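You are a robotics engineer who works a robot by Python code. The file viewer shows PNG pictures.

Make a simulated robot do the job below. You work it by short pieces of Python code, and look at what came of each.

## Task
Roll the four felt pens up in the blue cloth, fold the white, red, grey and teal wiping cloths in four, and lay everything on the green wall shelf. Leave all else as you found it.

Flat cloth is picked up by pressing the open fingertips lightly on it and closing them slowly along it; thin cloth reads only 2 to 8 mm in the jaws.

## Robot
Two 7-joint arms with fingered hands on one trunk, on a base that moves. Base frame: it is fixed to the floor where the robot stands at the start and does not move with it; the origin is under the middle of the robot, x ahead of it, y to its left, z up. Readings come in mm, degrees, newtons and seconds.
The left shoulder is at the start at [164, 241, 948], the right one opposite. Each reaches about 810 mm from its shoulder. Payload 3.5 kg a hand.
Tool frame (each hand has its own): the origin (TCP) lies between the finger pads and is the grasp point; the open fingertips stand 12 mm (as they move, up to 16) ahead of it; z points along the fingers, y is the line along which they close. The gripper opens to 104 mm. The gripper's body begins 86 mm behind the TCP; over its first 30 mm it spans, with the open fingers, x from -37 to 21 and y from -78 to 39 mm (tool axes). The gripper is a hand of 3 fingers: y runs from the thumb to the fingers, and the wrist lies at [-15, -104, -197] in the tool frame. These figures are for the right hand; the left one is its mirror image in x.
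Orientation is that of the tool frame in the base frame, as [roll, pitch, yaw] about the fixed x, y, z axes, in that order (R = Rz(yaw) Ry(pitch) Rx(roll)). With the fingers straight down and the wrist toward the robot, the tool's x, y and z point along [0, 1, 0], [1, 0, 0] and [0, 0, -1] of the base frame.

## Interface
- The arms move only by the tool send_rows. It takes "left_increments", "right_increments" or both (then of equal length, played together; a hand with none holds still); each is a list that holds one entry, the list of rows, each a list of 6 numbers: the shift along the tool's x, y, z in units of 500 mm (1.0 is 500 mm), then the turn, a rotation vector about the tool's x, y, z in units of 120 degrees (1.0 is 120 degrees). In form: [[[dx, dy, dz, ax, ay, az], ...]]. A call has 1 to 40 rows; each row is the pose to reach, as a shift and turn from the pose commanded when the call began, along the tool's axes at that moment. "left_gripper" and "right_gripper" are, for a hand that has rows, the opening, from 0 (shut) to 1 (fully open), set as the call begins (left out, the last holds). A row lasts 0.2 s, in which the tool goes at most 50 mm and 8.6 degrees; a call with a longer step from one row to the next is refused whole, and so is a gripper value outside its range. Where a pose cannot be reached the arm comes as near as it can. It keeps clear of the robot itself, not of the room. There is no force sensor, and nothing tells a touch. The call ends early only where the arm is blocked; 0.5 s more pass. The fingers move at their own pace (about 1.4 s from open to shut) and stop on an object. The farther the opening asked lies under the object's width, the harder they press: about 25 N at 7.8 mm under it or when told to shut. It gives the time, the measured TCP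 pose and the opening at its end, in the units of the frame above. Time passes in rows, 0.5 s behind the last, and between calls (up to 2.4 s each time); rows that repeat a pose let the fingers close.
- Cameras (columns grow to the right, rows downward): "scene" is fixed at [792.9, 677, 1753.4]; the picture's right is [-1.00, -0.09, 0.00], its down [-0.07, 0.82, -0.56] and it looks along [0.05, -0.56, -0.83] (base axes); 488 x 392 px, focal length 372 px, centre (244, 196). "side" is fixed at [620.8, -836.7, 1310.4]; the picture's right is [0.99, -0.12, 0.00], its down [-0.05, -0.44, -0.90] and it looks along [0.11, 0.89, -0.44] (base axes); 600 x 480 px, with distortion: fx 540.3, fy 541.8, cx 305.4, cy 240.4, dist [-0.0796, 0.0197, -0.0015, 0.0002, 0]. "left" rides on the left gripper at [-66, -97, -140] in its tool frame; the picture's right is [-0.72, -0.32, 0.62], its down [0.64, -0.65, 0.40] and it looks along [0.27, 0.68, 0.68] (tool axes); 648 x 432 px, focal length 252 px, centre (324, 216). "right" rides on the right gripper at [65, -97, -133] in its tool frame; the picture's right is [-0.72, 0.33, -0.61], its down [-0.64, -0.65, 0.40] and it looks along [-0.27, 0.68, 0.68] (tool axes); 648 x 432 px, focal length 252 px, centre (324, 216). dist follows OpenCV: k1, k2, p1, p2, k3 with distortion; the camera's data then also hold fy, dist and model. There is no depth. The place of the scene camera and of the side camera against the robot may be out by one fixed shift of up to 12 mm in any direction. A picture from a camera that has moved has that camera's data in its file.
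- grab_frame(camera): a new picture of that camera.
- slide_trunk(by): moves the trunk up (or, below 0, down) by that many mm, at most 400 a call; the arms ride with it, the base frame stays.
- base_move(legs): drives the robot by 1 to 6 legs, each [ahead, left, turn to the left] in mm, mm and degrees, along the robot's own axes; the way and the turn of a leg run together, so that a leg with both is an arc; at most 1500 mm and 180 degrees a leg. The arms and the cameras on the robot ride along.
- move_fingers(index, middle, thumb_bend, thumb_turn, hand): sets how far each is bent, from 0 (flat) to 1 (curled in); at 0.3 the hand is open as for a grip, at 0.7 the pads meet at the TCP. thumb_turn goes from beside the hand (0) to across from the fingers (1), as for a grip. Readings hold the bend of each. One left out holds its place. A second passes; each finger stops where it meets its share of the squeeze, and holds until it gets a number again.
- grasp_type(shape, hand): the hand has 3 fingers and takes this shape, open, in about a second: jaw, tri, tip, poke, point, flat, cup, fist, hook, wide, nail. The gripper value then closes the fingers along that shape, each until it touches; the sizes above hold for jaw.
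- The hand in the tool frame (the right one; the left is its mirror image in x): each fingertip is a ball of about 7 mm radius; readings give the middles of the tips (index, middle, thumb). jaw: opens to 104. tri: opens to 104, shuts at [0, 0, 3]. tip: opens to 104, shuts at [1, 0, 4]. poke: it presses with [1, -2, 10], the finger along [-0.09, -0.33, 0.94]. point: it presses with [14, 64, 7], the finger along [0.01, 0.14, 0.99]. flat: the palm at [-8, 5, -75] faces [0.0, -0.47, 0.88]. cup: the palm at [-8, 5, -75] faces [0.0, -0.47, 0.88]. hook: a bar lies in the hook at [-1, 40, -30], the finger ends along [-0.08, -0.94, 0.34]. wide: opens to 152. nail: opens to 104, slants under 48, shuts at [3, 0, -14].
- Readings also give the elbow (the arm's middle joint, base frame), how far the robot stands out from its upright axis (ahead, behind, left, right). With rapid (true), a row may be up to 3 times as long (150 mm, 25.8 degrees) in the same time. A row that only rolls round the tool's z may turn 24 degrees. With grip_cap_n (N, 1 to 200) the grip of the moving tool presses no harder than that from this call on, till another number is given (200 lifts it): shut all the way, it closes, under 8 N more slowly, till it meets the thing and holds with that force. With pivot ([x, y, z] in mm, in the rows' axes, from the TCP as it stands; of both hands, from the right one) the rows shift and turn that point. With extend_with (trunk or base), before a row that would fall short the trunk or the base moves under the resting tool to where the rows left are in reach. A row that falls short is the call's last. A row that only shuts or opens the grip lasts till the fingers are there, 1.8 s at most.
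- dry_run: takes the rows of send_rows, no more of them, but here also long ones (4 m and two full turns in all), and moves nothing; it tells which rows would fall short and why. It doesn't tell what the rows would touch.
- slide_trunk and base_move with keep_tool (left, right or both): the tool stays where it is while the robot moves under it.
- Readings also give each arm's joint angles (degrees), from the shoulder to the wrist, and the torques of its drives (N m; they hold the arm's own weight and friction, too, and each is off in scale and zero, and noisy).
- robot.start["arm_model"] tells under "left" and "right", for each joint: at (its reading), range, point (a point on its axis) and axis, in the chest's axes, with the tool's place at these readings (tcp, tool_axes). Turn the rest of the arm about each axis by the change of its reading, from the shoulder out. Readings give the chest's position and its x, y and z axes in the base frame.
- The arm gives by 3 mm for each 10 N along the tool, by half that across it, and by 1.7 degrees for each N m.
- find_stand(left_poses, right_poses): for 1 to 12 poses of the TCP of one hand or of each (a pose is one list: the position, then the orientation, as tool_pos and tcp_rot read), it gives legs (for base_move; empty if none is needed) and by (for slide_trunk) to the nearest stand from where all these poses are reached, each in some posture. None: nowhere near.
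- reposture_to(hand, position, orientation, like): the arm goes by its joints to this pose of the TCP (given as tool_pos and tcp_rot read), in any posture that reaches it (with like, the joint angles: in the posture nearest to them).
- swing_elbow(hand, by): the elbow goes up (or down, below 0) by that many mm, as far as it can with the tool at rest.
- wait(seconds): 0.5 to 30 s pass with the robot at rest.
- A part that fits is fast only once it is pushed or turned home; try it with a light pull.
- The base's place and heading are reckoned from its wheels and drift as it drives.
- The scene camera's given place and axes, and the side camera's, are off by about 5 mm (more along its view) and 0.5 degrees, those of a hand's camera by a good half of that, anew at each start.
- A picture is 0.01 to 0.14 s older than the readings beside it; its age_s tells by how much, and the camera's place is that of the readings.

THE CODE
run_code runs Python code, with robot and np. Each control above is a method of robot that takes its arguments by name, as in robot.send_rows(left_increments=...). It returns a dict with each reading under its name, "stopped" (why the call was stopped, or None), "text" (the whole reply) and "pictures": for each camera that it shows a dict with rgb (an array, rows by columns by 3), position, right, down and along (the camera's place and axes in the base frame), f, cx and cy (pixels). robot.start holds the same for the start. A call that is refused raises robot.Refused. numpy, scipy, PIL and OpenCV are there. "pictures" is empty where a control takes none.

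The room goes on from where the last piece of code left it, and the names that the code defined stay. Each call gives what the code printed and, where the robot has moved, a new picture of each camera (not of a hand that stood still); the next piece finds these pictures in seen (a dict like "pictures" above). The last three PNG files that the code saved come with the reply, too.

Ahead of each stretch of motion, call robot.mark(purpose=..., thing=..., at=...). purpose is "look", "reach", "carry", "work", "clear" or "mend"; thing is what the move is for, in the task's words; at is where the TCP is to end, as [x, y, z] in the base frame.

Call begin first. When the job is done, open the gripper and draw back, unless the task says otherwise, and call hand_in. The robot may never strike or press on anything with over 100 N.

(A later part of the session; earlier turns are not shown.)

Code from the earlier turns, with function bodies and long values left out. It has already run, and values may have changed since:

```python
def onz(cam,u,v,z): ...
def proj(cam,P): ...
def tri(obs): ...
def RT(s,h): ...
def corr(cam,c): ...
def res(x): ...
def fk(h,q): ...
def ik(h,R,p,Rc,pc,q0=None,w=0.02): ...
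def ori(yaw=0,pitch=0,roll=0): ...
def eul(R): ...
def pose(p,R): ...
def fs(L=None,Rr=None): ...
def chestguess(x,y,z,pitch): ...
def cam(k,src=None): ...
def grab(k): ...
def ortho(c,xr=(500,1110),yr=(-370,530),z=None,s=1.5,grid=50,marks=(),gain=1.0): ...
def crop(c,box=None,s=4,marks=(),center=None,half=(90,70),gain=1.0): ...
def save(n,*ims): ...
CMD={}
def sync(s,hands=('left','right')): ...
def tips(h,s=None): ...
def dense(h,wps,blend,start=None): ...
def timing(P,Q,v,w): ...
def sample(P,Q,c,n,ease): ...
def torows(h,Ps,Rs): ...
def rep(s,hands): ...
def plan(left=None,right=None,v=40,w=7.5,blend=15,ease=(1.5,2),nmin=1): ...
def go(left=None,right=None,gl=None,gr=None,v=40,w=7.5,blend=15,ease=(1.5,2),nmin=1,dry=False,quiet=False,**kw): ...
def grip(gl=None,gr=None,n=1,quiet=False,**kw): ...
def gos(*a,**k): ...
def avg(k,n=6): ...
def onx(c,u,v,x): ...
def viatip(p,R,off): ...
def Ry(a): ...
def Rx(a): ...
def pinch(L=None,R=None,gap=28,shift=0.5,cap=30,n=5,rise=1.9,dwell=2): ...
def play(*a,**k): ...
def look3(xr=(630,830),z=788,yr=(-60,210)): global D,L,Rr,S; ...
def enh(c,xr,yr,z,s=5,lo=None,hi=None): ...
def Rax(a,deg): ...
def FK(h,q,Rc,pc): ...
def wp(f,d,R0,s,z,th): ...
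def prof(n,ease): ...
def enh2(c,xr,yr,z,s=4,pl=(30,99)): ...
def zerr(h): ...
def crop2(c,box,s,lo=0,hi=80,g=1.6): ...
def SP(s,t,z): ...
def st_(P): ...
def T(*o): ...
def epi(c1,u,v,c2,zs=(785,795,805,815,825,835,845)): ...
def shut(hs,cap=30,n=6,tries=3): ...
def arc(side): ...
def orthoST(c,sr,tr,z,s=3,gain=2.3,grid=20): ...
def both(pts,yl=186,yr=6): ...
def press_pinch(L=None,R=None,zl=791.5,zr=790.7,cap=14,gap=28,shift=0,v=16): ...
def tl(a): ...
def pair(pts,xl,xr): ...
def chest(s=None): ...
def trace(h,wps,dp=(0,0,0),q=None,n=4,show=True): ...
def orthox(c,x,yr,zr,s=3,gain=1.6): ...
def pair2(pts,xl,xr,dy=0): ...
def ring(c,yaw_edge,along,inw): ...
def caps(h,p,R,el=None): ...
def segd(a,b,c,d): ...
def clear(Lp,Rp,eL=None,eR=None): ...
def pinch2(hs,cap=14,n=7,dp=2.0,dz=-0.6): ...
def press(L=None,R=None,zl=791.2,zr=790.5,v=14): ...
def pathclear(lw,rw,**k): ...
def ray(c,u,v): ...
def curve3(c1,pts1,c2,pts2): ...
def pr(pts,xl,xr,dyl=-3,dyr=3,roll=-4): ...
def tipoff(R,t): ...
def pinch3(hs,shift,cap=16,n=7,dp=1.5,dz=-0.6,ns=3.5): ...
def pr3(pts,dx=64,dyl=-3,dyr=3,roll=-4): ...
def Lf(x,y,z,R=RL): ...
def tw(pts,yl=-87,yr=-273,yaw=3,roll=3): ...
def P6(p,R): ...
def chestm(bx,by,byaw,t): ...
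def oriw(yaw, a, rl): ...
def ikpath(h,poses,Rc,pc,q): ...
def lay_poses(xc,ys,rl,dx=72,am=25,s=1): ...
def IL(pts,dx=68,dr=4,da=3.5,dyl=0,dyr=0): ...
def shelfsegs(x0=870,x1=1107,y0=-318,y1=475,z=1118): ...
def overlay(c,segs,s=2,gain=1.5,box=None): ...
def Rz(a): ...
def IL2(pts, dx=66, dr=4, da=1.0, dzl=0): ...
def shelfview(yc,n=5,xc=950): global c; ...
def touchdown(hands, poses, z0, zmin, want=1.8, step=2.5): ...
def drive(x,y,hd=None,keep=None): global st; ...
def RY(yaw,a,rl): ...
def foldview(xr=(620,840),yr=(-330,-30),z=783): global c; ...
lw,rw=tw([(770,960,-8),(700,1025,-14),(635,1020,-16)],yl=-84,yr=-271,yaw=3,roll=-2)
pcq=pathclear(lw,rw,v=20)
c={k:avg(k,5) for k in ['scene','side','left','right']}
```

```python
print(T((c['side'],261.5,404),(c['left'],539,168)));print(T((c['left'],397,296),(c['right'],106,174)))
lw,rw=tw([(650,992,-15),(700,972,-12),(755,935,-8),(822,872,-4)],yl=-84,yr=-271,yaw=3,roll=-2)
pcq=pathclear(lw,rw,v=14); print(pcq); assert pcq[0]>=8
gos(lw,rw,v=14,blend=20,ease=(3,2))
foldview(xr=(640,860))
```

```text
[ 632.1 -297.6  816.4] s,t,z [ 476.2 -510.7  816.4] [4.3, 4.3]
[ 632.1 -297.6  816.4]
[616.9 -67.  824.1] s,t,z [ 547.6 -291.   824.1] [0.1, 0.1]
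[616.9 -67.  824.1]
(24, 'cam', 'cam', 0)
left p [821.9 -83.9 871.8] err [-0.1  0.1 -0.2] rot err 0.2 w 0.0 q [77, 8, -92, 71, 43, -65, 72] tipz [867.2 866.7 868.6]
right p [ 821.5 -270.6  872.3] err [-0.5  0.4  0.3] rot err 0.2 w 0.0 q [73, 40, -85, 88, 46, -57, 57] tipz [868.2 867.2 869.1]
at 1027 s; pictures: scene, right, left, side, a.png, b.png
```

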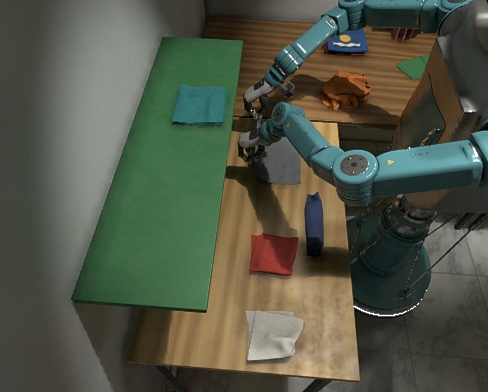

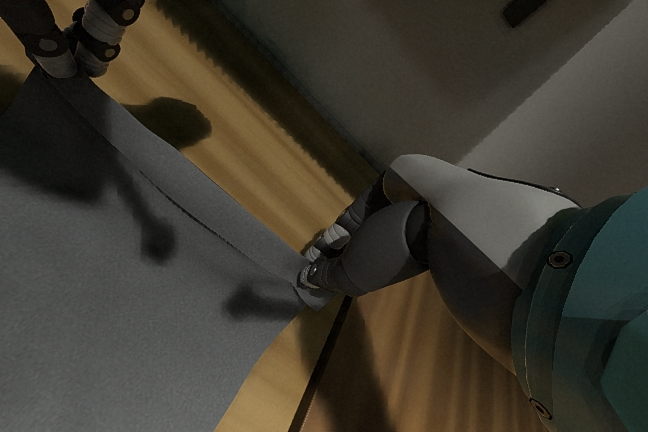

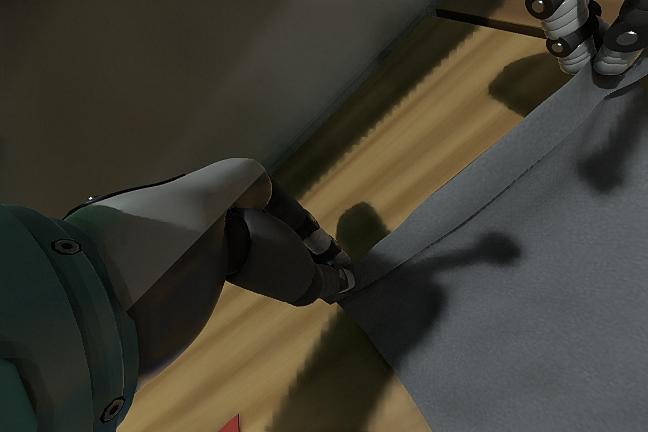

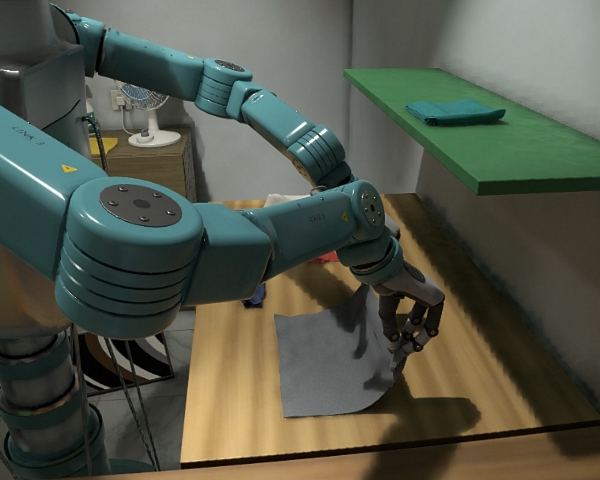

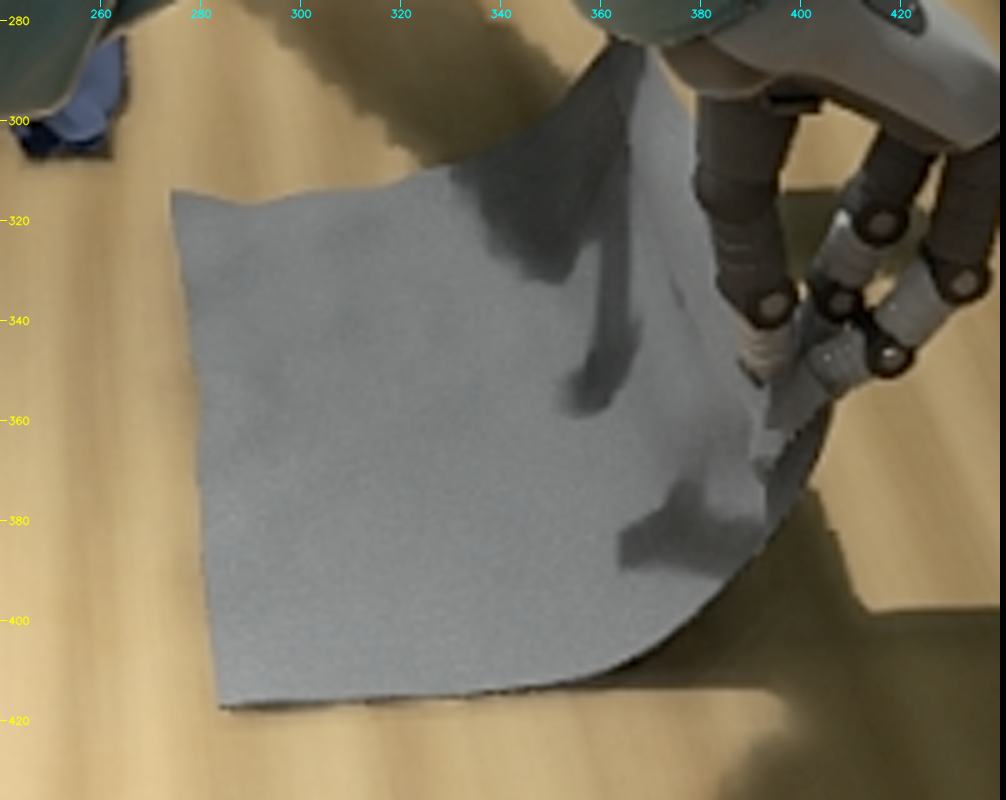

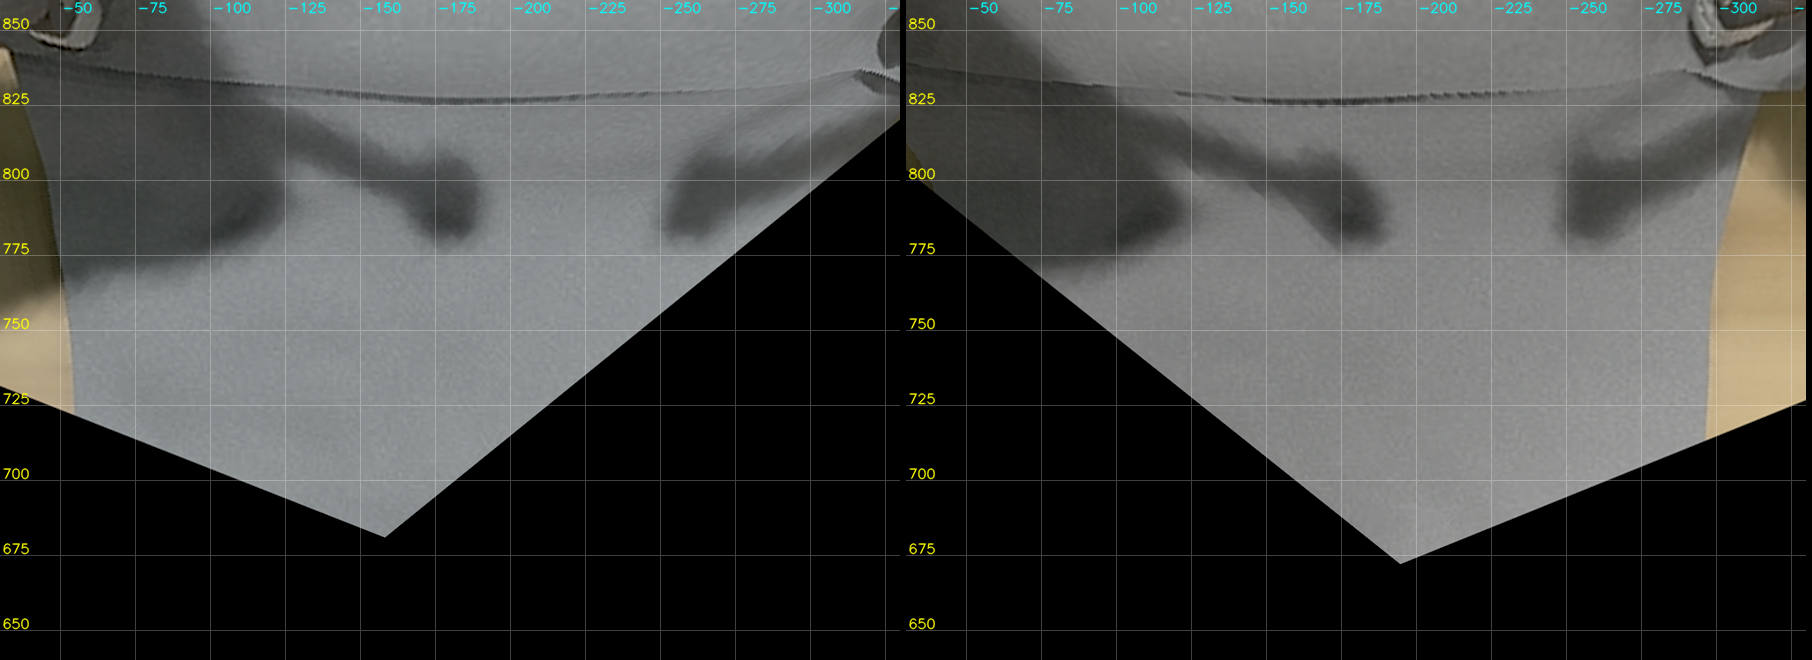

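```python
print(onz(c['side'],283.5,417.5,782),onz(c['side'],274,314,784),'teal ref',onz(c['side'],280,422,782))
x0=661
robot.mark(purpose="work",thing="grey wiping cloth",at=[712,-176,793])
lw,rw=tw([(x0+133,875,-6),(x0+115,867,-12),(x0+103,850,-25),(x0+90,830,-34),(x0+80,816,-35),(x0+69,807,-34)],yl=-82,yr=-269,roll=-2)
pcq=pathclear(lw,rw,v=12); print(pcq); assert pcq[0]>=8
gos(lw,rw,v=12,blend=8)
foldview(z=785)
```

```text
[ 656.5 -290.2  782. ] [660.2 -44.2 784. ] teal ref [ 651.2 -297.8  782. ]
(18, 'cam', 'cam', 8)
left p [729.4 -81.3 807.4] err [-0.6  0.7  0.4] rot err 0.2 w 0.0 q [70, 2, -87, 54, 66, -74, 53] tipz [801.7 800.8 809.8]
right p [ 729.5 -268.7  806.9] err [-0.5  0.3 -0.1] rot err 0.2 w 0.0 q [70, 32, -87, 75, 71, -71, 43] tipz [801.9 801.4 809.6]
at 1030 s; pictures: scene, right, left, side, a.png, b.png
```

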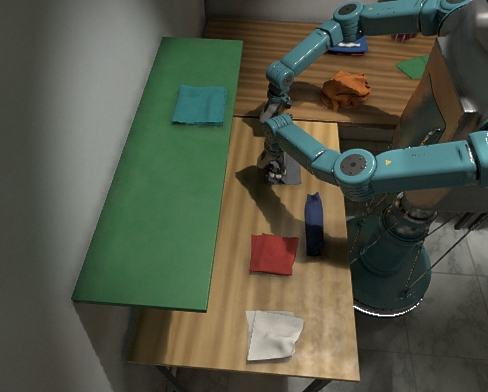

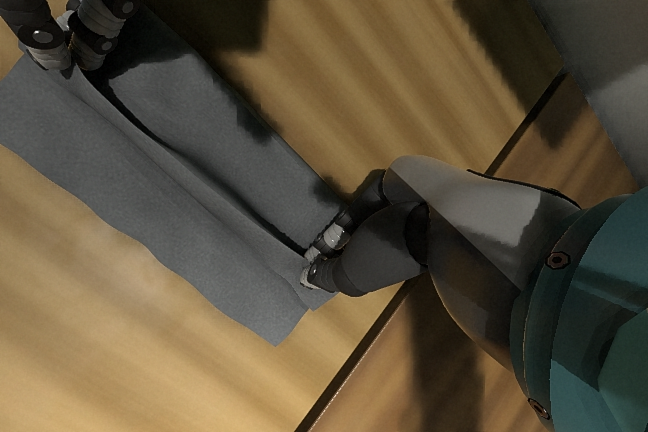

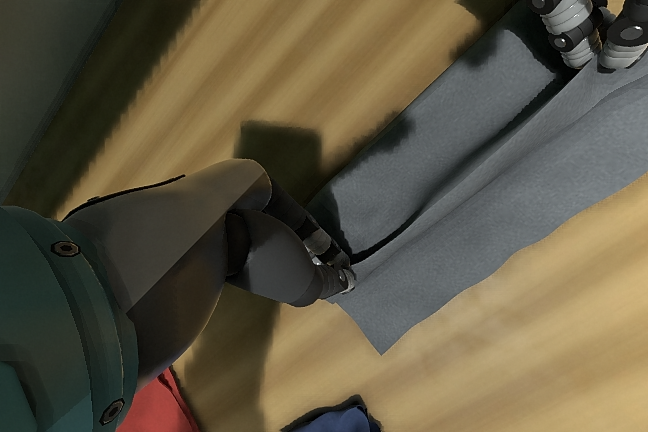

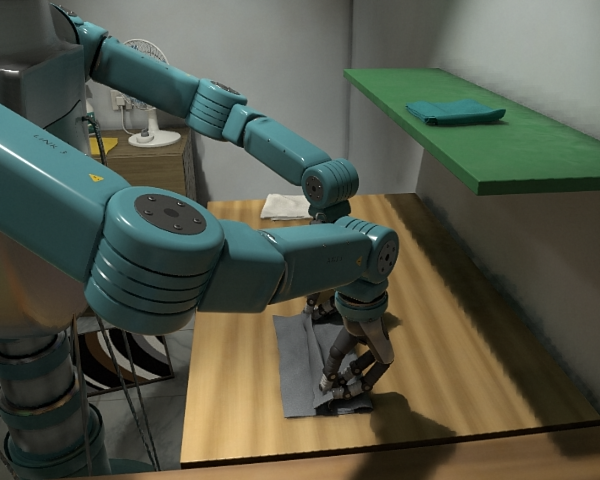

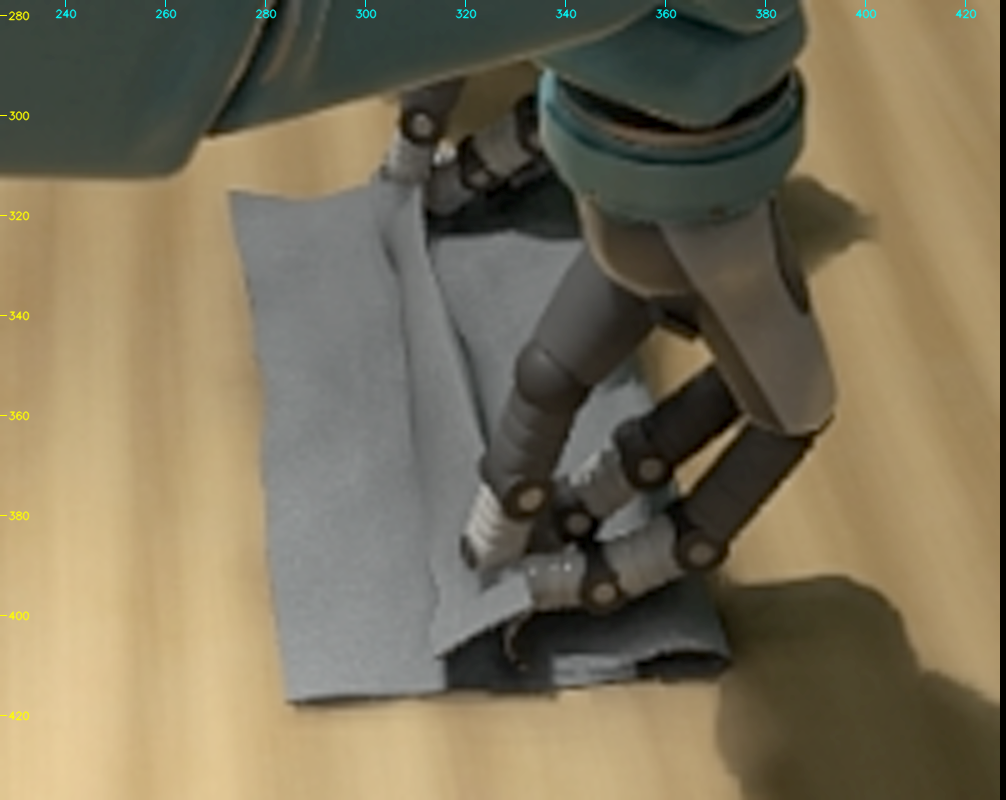

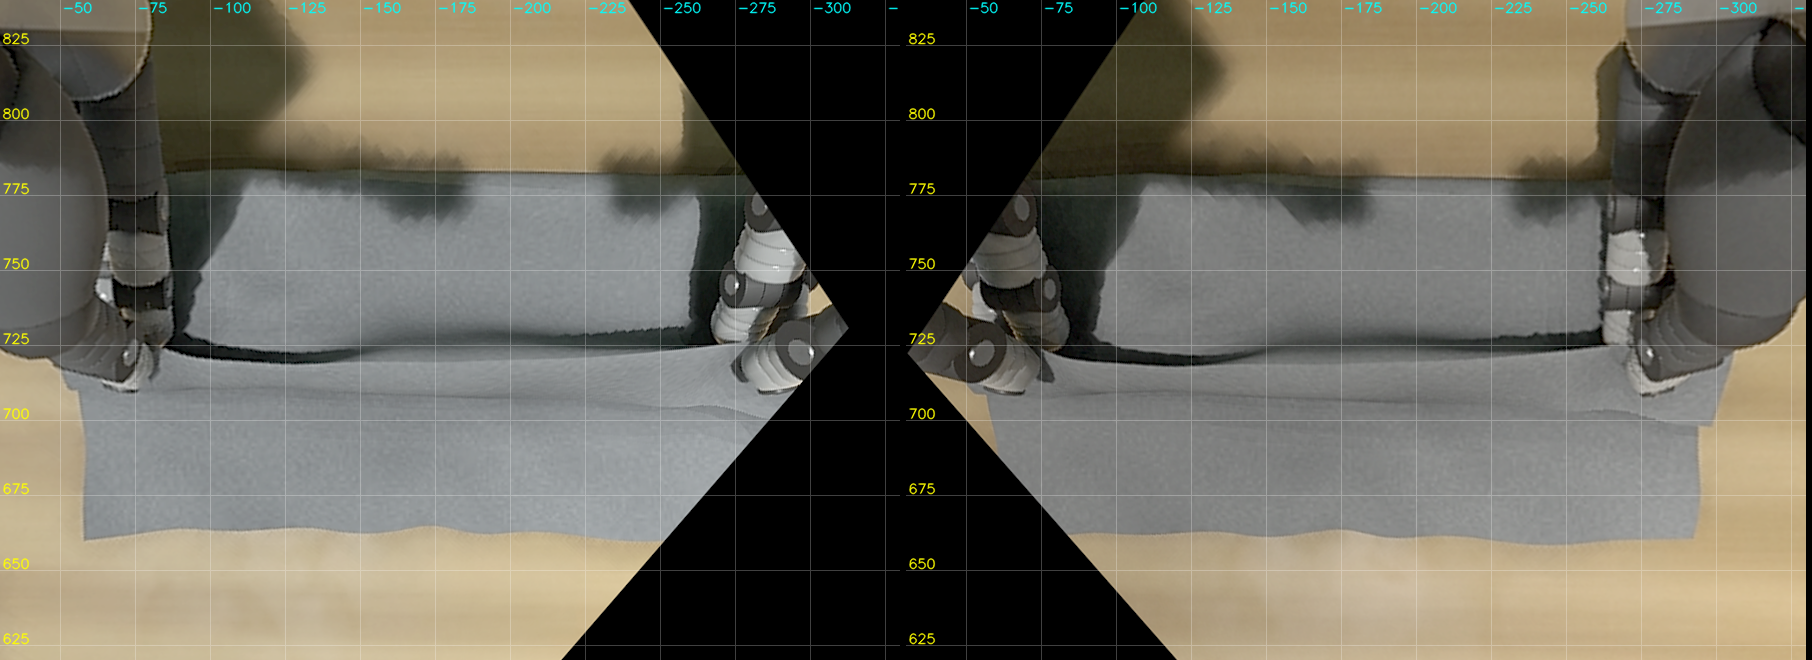

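```python
lw,rw=tw([(715,809,-38),(710,806,-33),(711,799,-16)],yl=-81.5,yr=-269,roll=-2)
pcq=pathclear(lw,rw,v=8); print(pcq); assert pcq[0]>=8
gos(lw,rw,v=7,w=5,blend=4)
foldview(z=785)
save('c',crop(c['left'],box=(260,40,648,400),s=2.3,gain=1.9),crop(c['right'],box=(0,40,388,400),s=2.3,gain=1.9))
```

```text
(18, 'cam', 'cam', 0)
left p [710.9 -81.4 799.2] err [-0.1  0.1  0.2] rot err 0.2 w 0.0 q [69, 12, -95, 82, 44, -70, 79] tipz [794.  793.2 798.2]
right p [ 711.1 -268.2  799.7] err [0.1 0.8 0.7] rot err 0.1 w 0.0 q [66, 44, -90, 99, 45, -61, 64] tipz [795.1 794.3 798.8]
at 1032 s; pictures: scene, right, left, side, a.png, b.png, c.png
```

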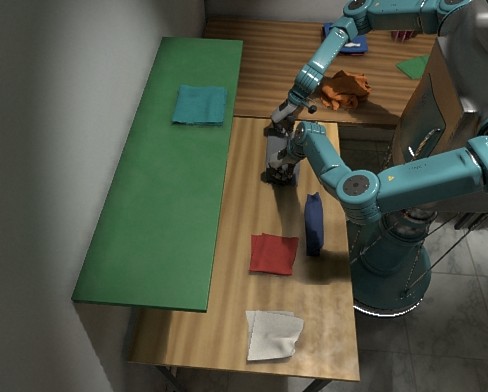

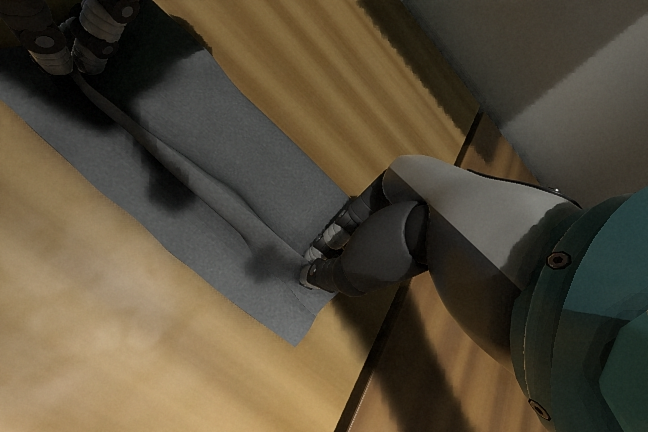

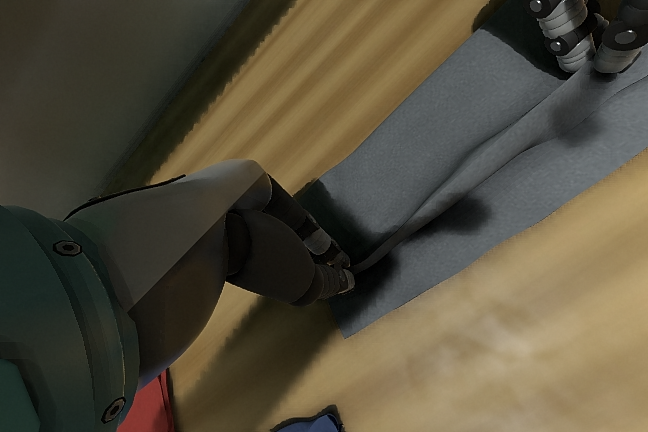

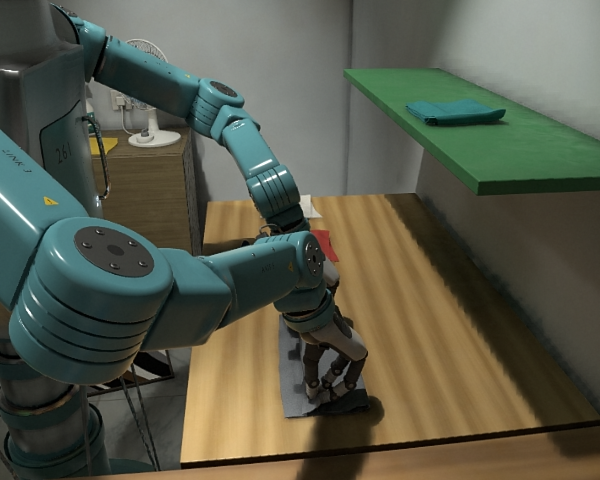

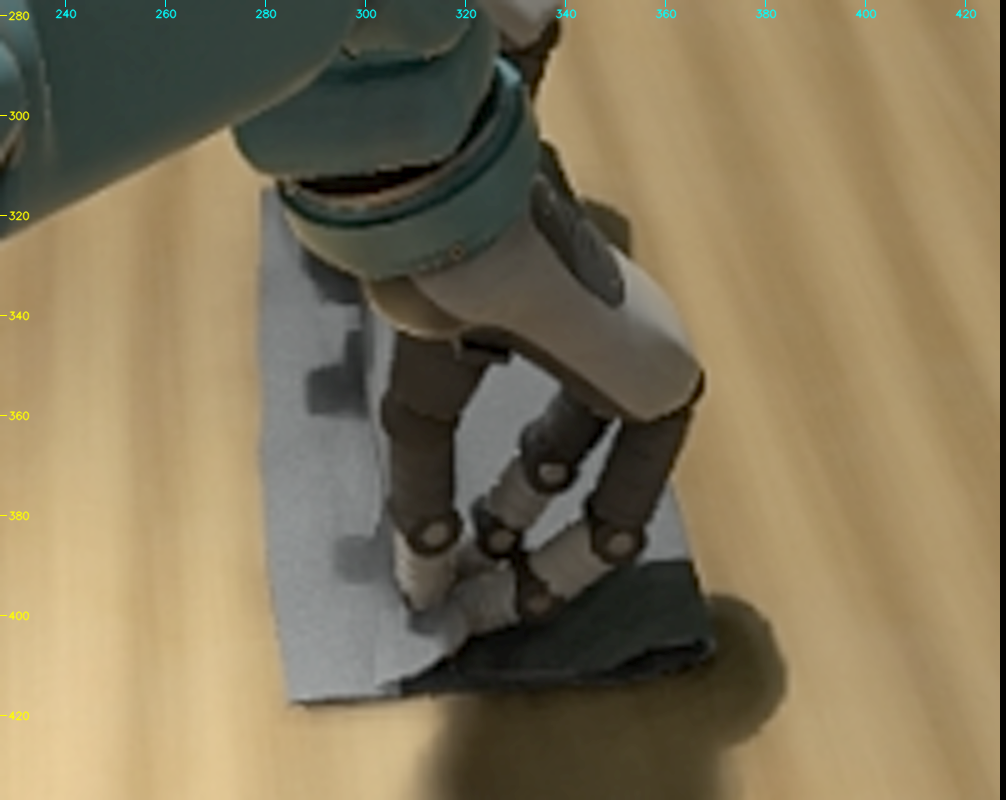

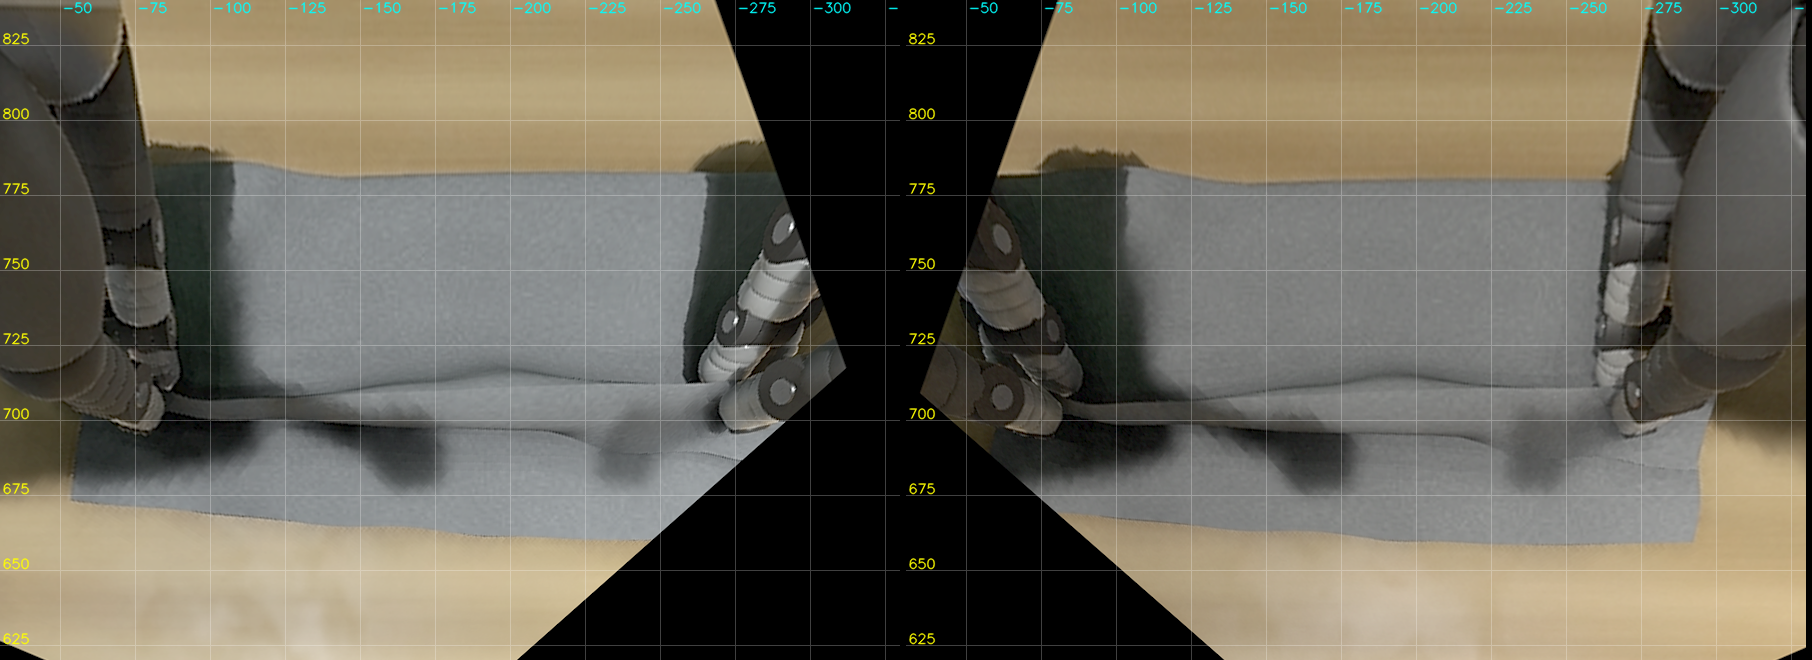

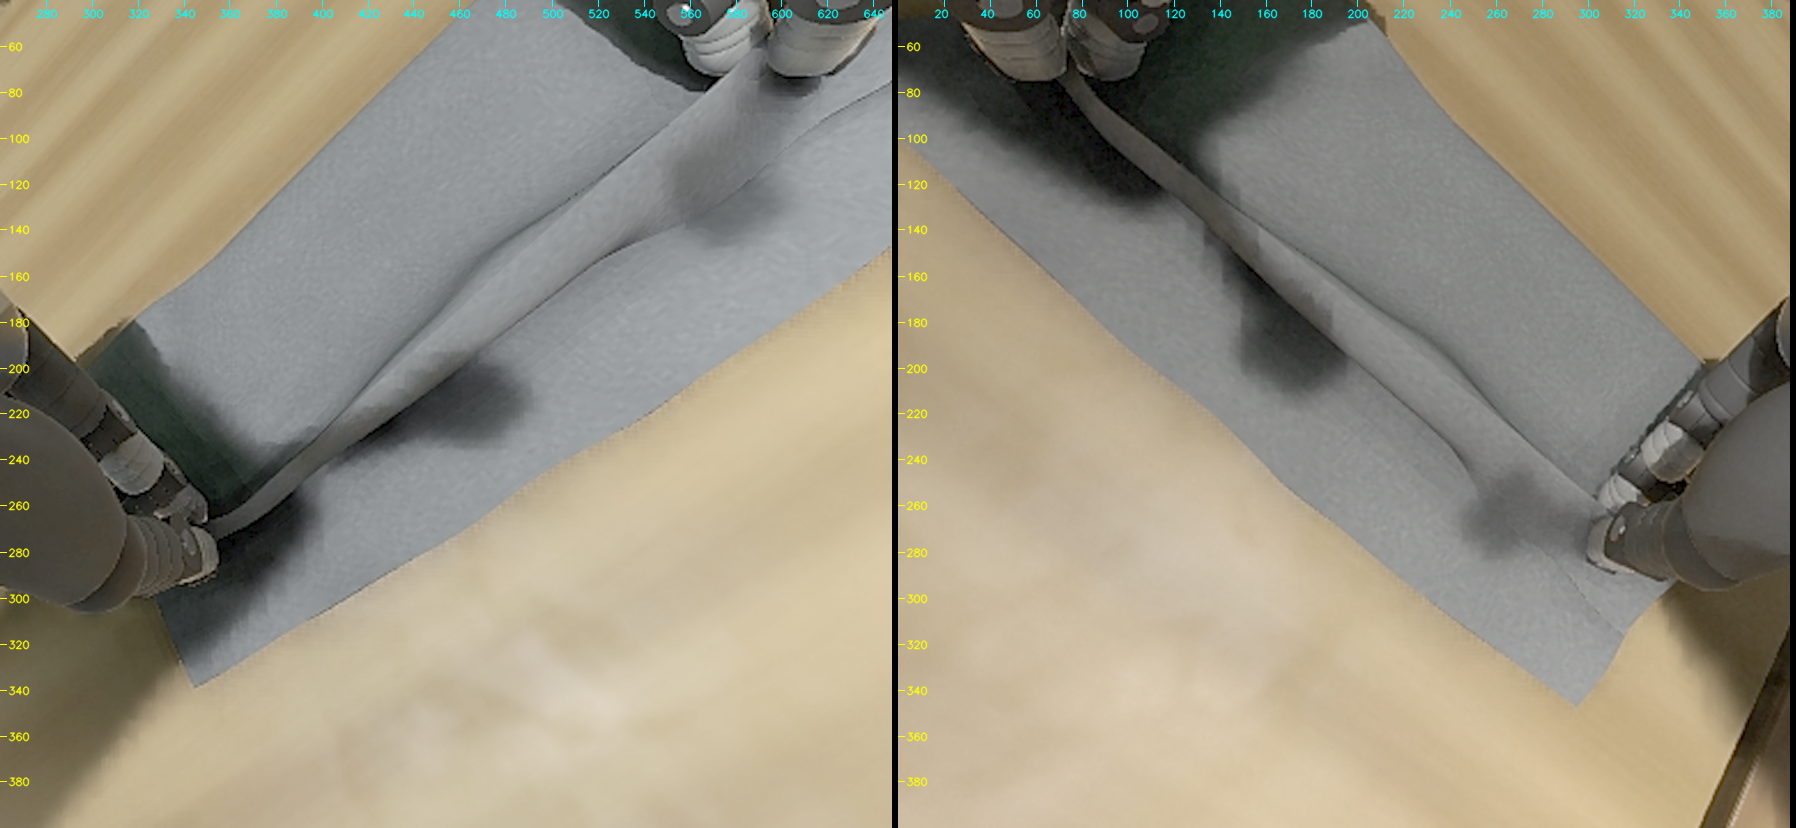

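```python
lw,rw=tw([(713,819,-36),(714,818,-44),(719,808,-42),(723,802,-30)],yl=-81,yr=-269.5,roll=-2.5)
pcq=pathclear(lw,rw,v=8); print(pcq); assert pcq[0]>=8
gos(lw,rw,v=7,w=6,blend=3)
foldview(z=785)
save('c',crop(c['left'],box=(260,40,648,400),s=2.3,gain=1.9),crop(c['right'],box=(0,40,388,400),s=2.3,gain=1.9))
```

```text
(20, 'cam', 'cam', 3)
left p [722.9 -80.2 803.1] err [-0.1  0.8  1.1] rot err 0.3 w 0.0 q [71, 6, -91, 64, 63, -71, 61] tipz [797.5 796.5 804.6]
right p [ 722.5 -268.5  802.5] err [-0.5  1.   0.5] rot err 0.2 w 0.0 q [70, 36, -89, 82, 66, -66, 48] tipz [797.6 796.9 804.3]
at 1035 s; pictures: scene, right, left, side, a.png, b.png, c.png
```

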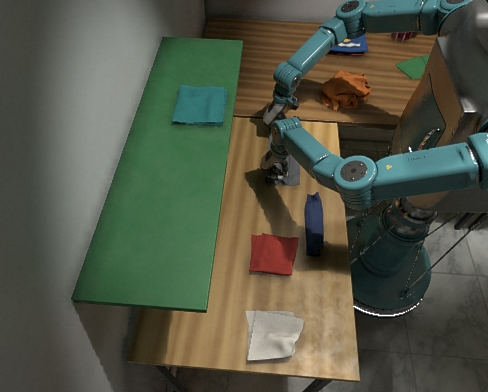

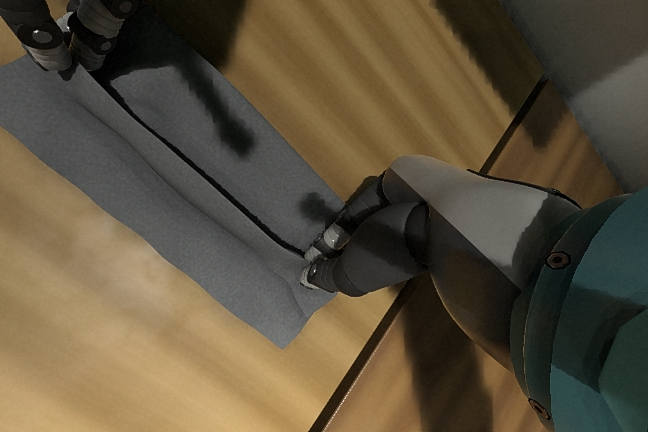

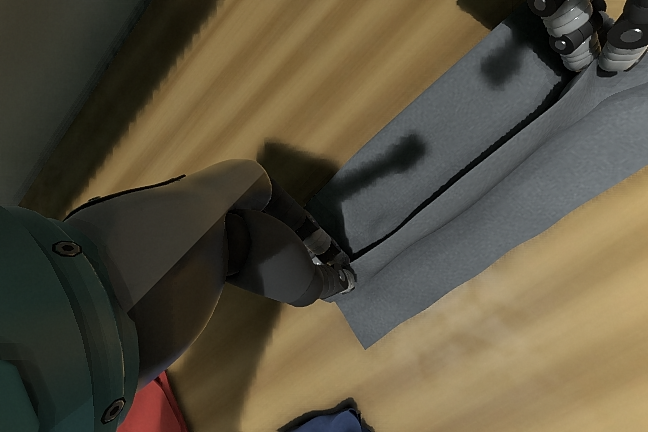

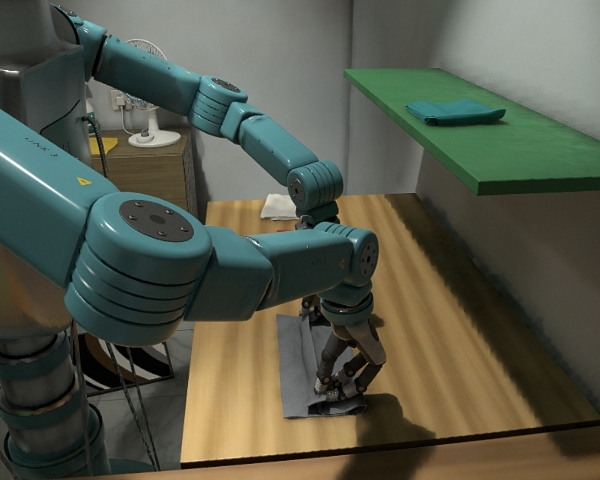

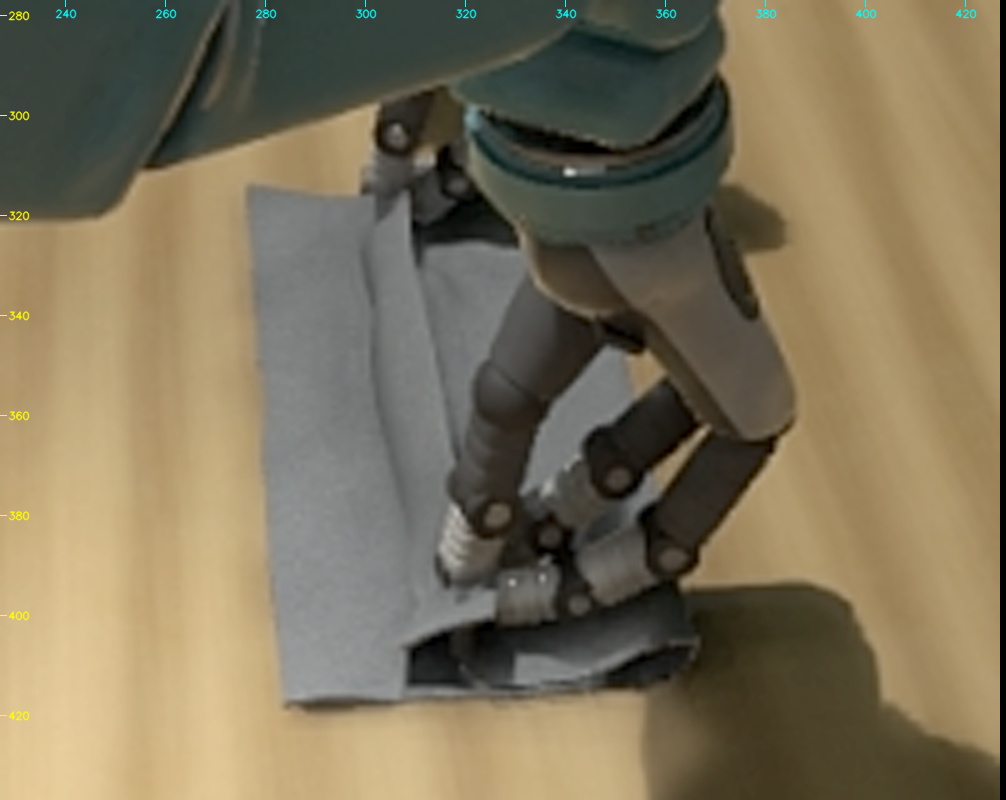

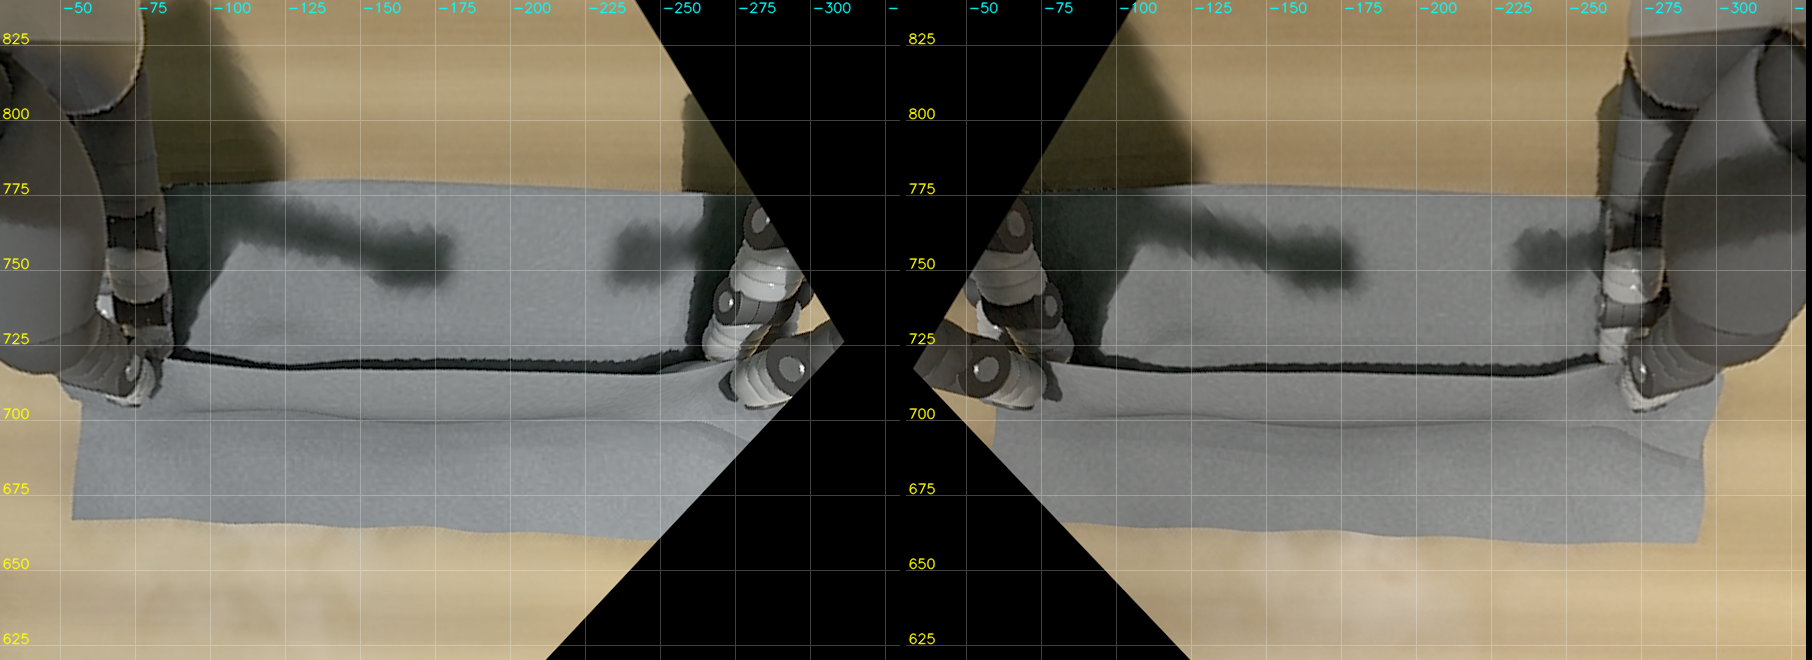

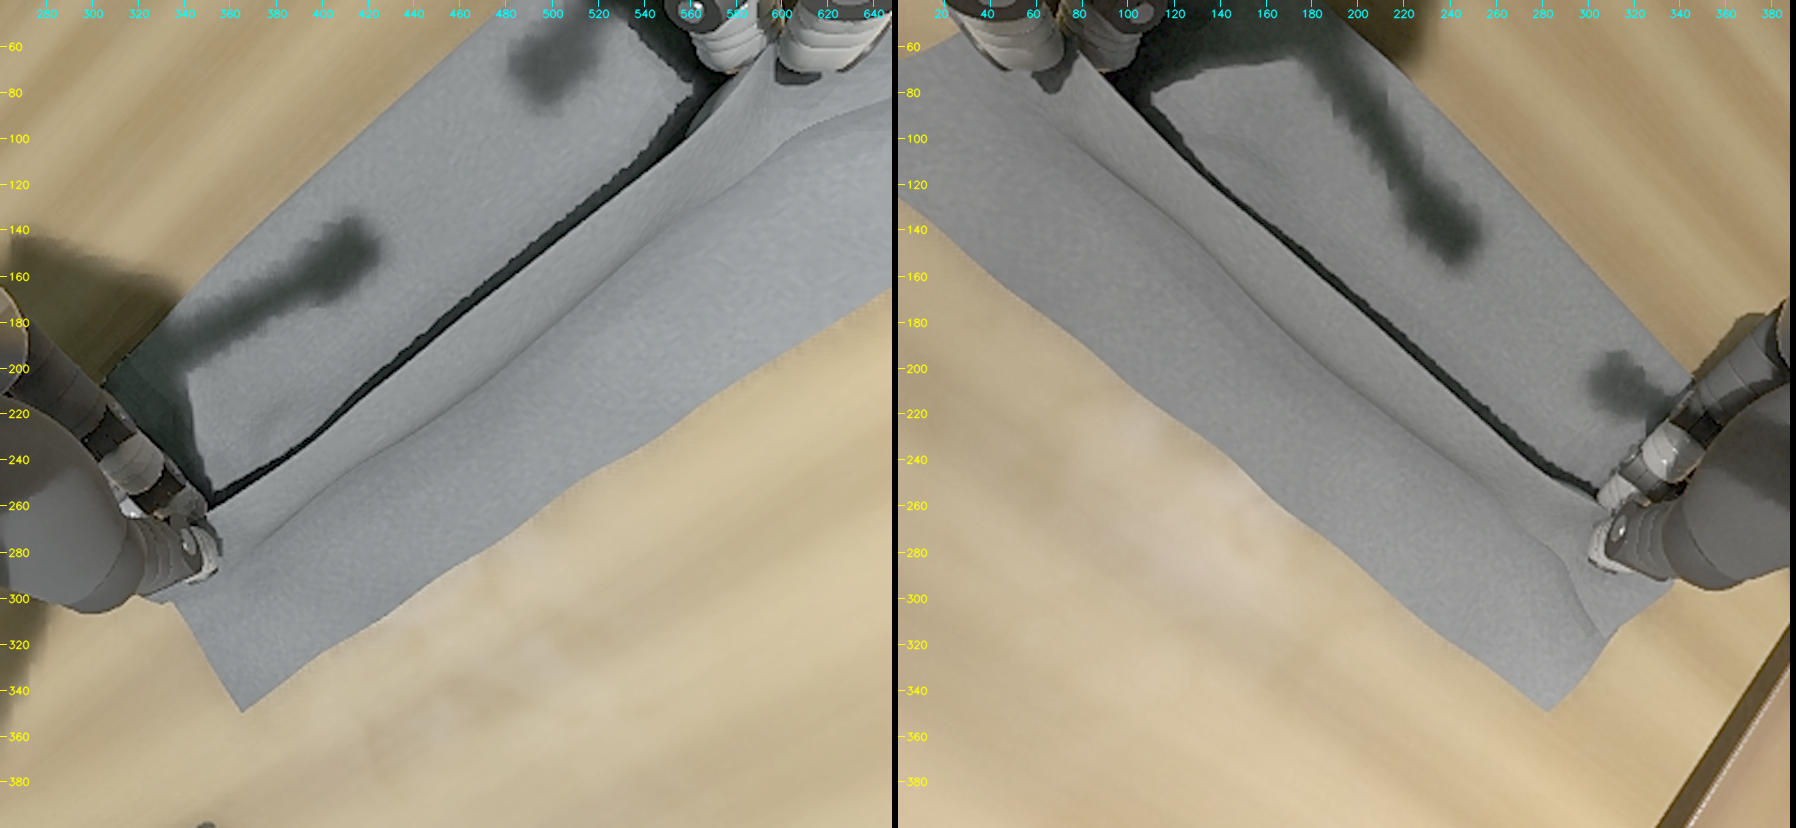

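```python
foldview()
print(CMD['left'][1],CMD['right'][1], tips('left'),tips('right'))
```

```text
[723. -81. 802.] [ 723.  -269.5  802. ] [[724.  -82.  797.5]
 [725.1 -70.5 796.5]
 [712.5 -77.6 804.6]] [[ 723.1 -266.   797.6]
 [ 722.8 -279.2  796.9]
 [ 711.4 -272.   804.3]]
at 1035 s; pictures: a.png, b.png
```

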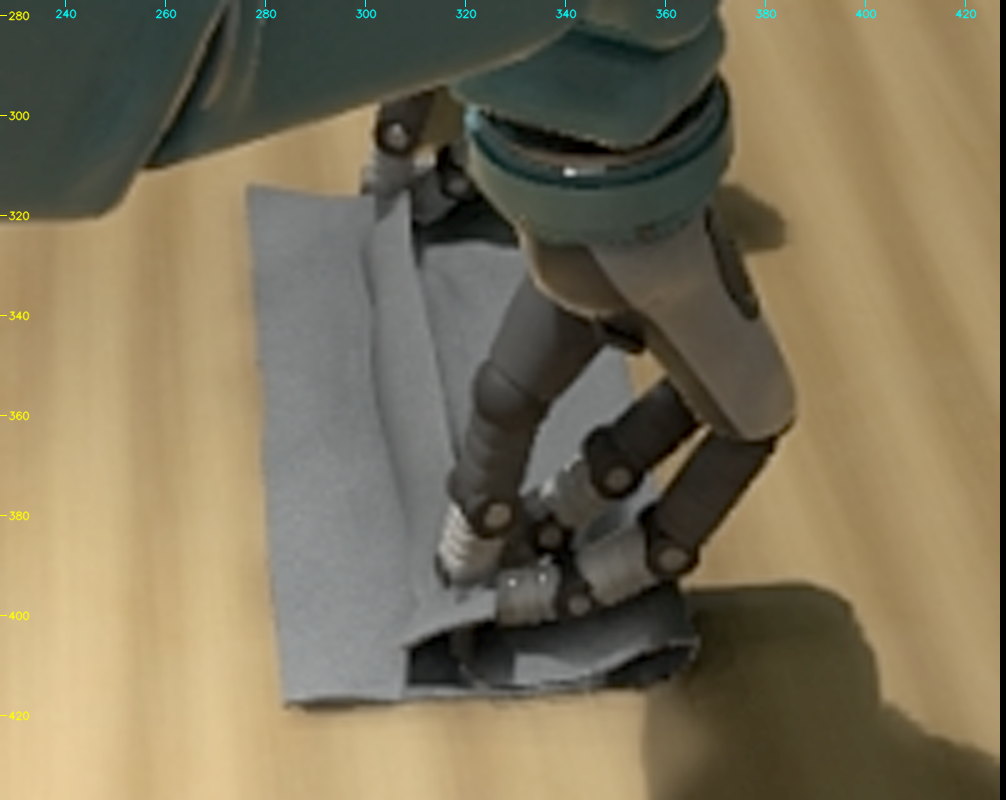

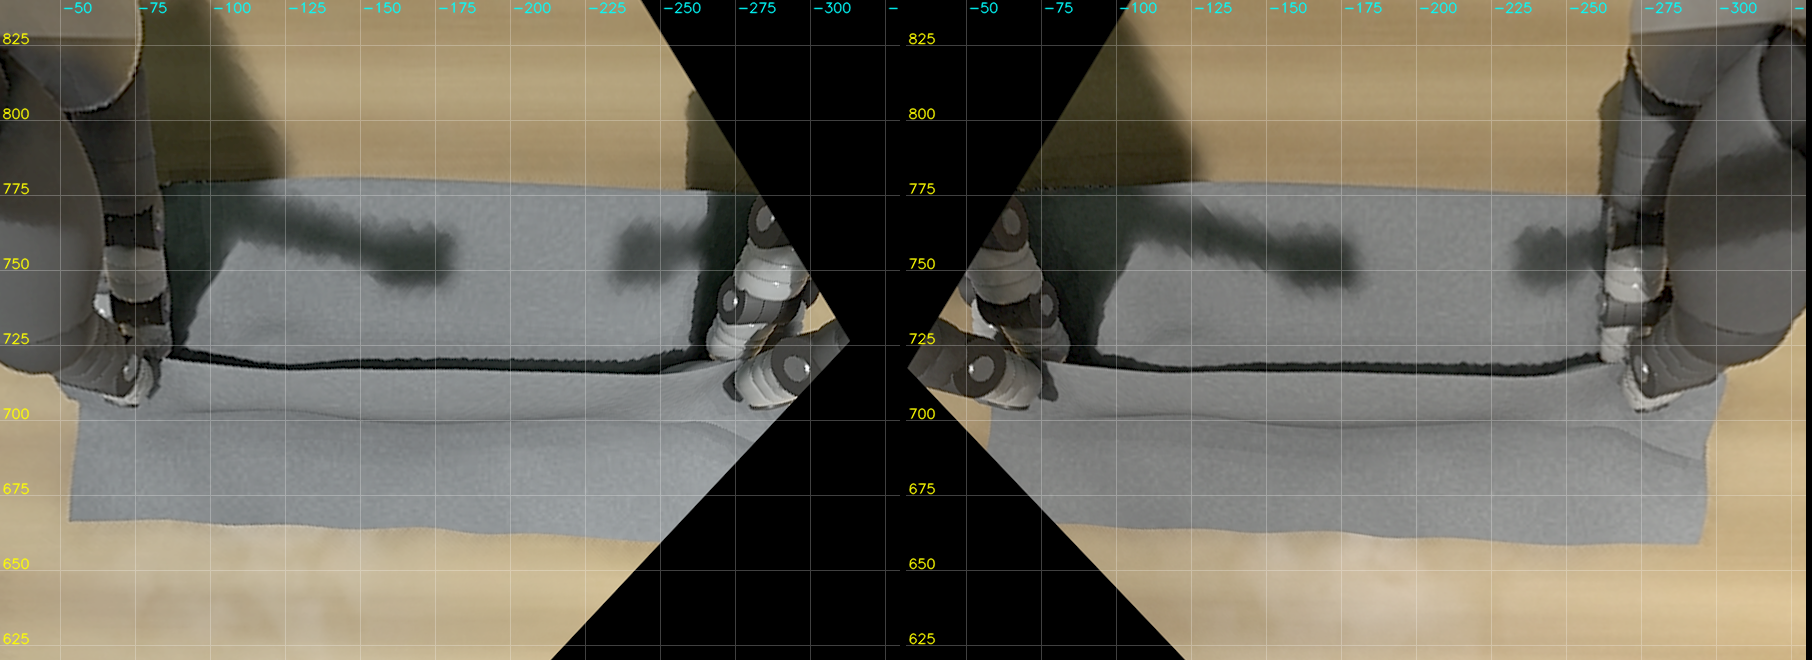

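```python
robot.mark(purpose='work',thing='grey wiping cloth',at=[717,-81,792.5])
lw,rw=tw([(719.5,798.5,-14),(717.5,795,0)],yl=-81,yr=-269.5,roll=-2.5)
gos(lw,rw,v=5,w=5,blend=3)
print([round(zerr(h),1) for h in ('left','right')],tips('left'),tips('right'))
foldview()
```

```text
left p [716.7 -81.4 796.5] err [-0.8 -0.4  1.5] rot err 0.2 w 0.0 q [67, 14, -101, 91, 22, -70, 95] tipz [792.2 791.6 792.6]
right p [ 717.3 -268.4  796.6] err [-0.2  1.1  1.6] rot err 0.2 w 0.0 q [58, 48, -89, 107, 18, -56, 79] tipz [792.7 792.4 792.5]
[np.float64(1.5), np.float64(1.6)] [[720.4 -83.3 792.2]
 [721.9 -71.9 791.6]
 [706.9 -78.8 792.6]] [[ 720.3 -265.8  792.7]
 [ 719.9 -279.6  792.4]
 [ 706.8 -271.9  792.5]]
at 1037 s; pictures: scene, right, left, side, a.png, b.png
```

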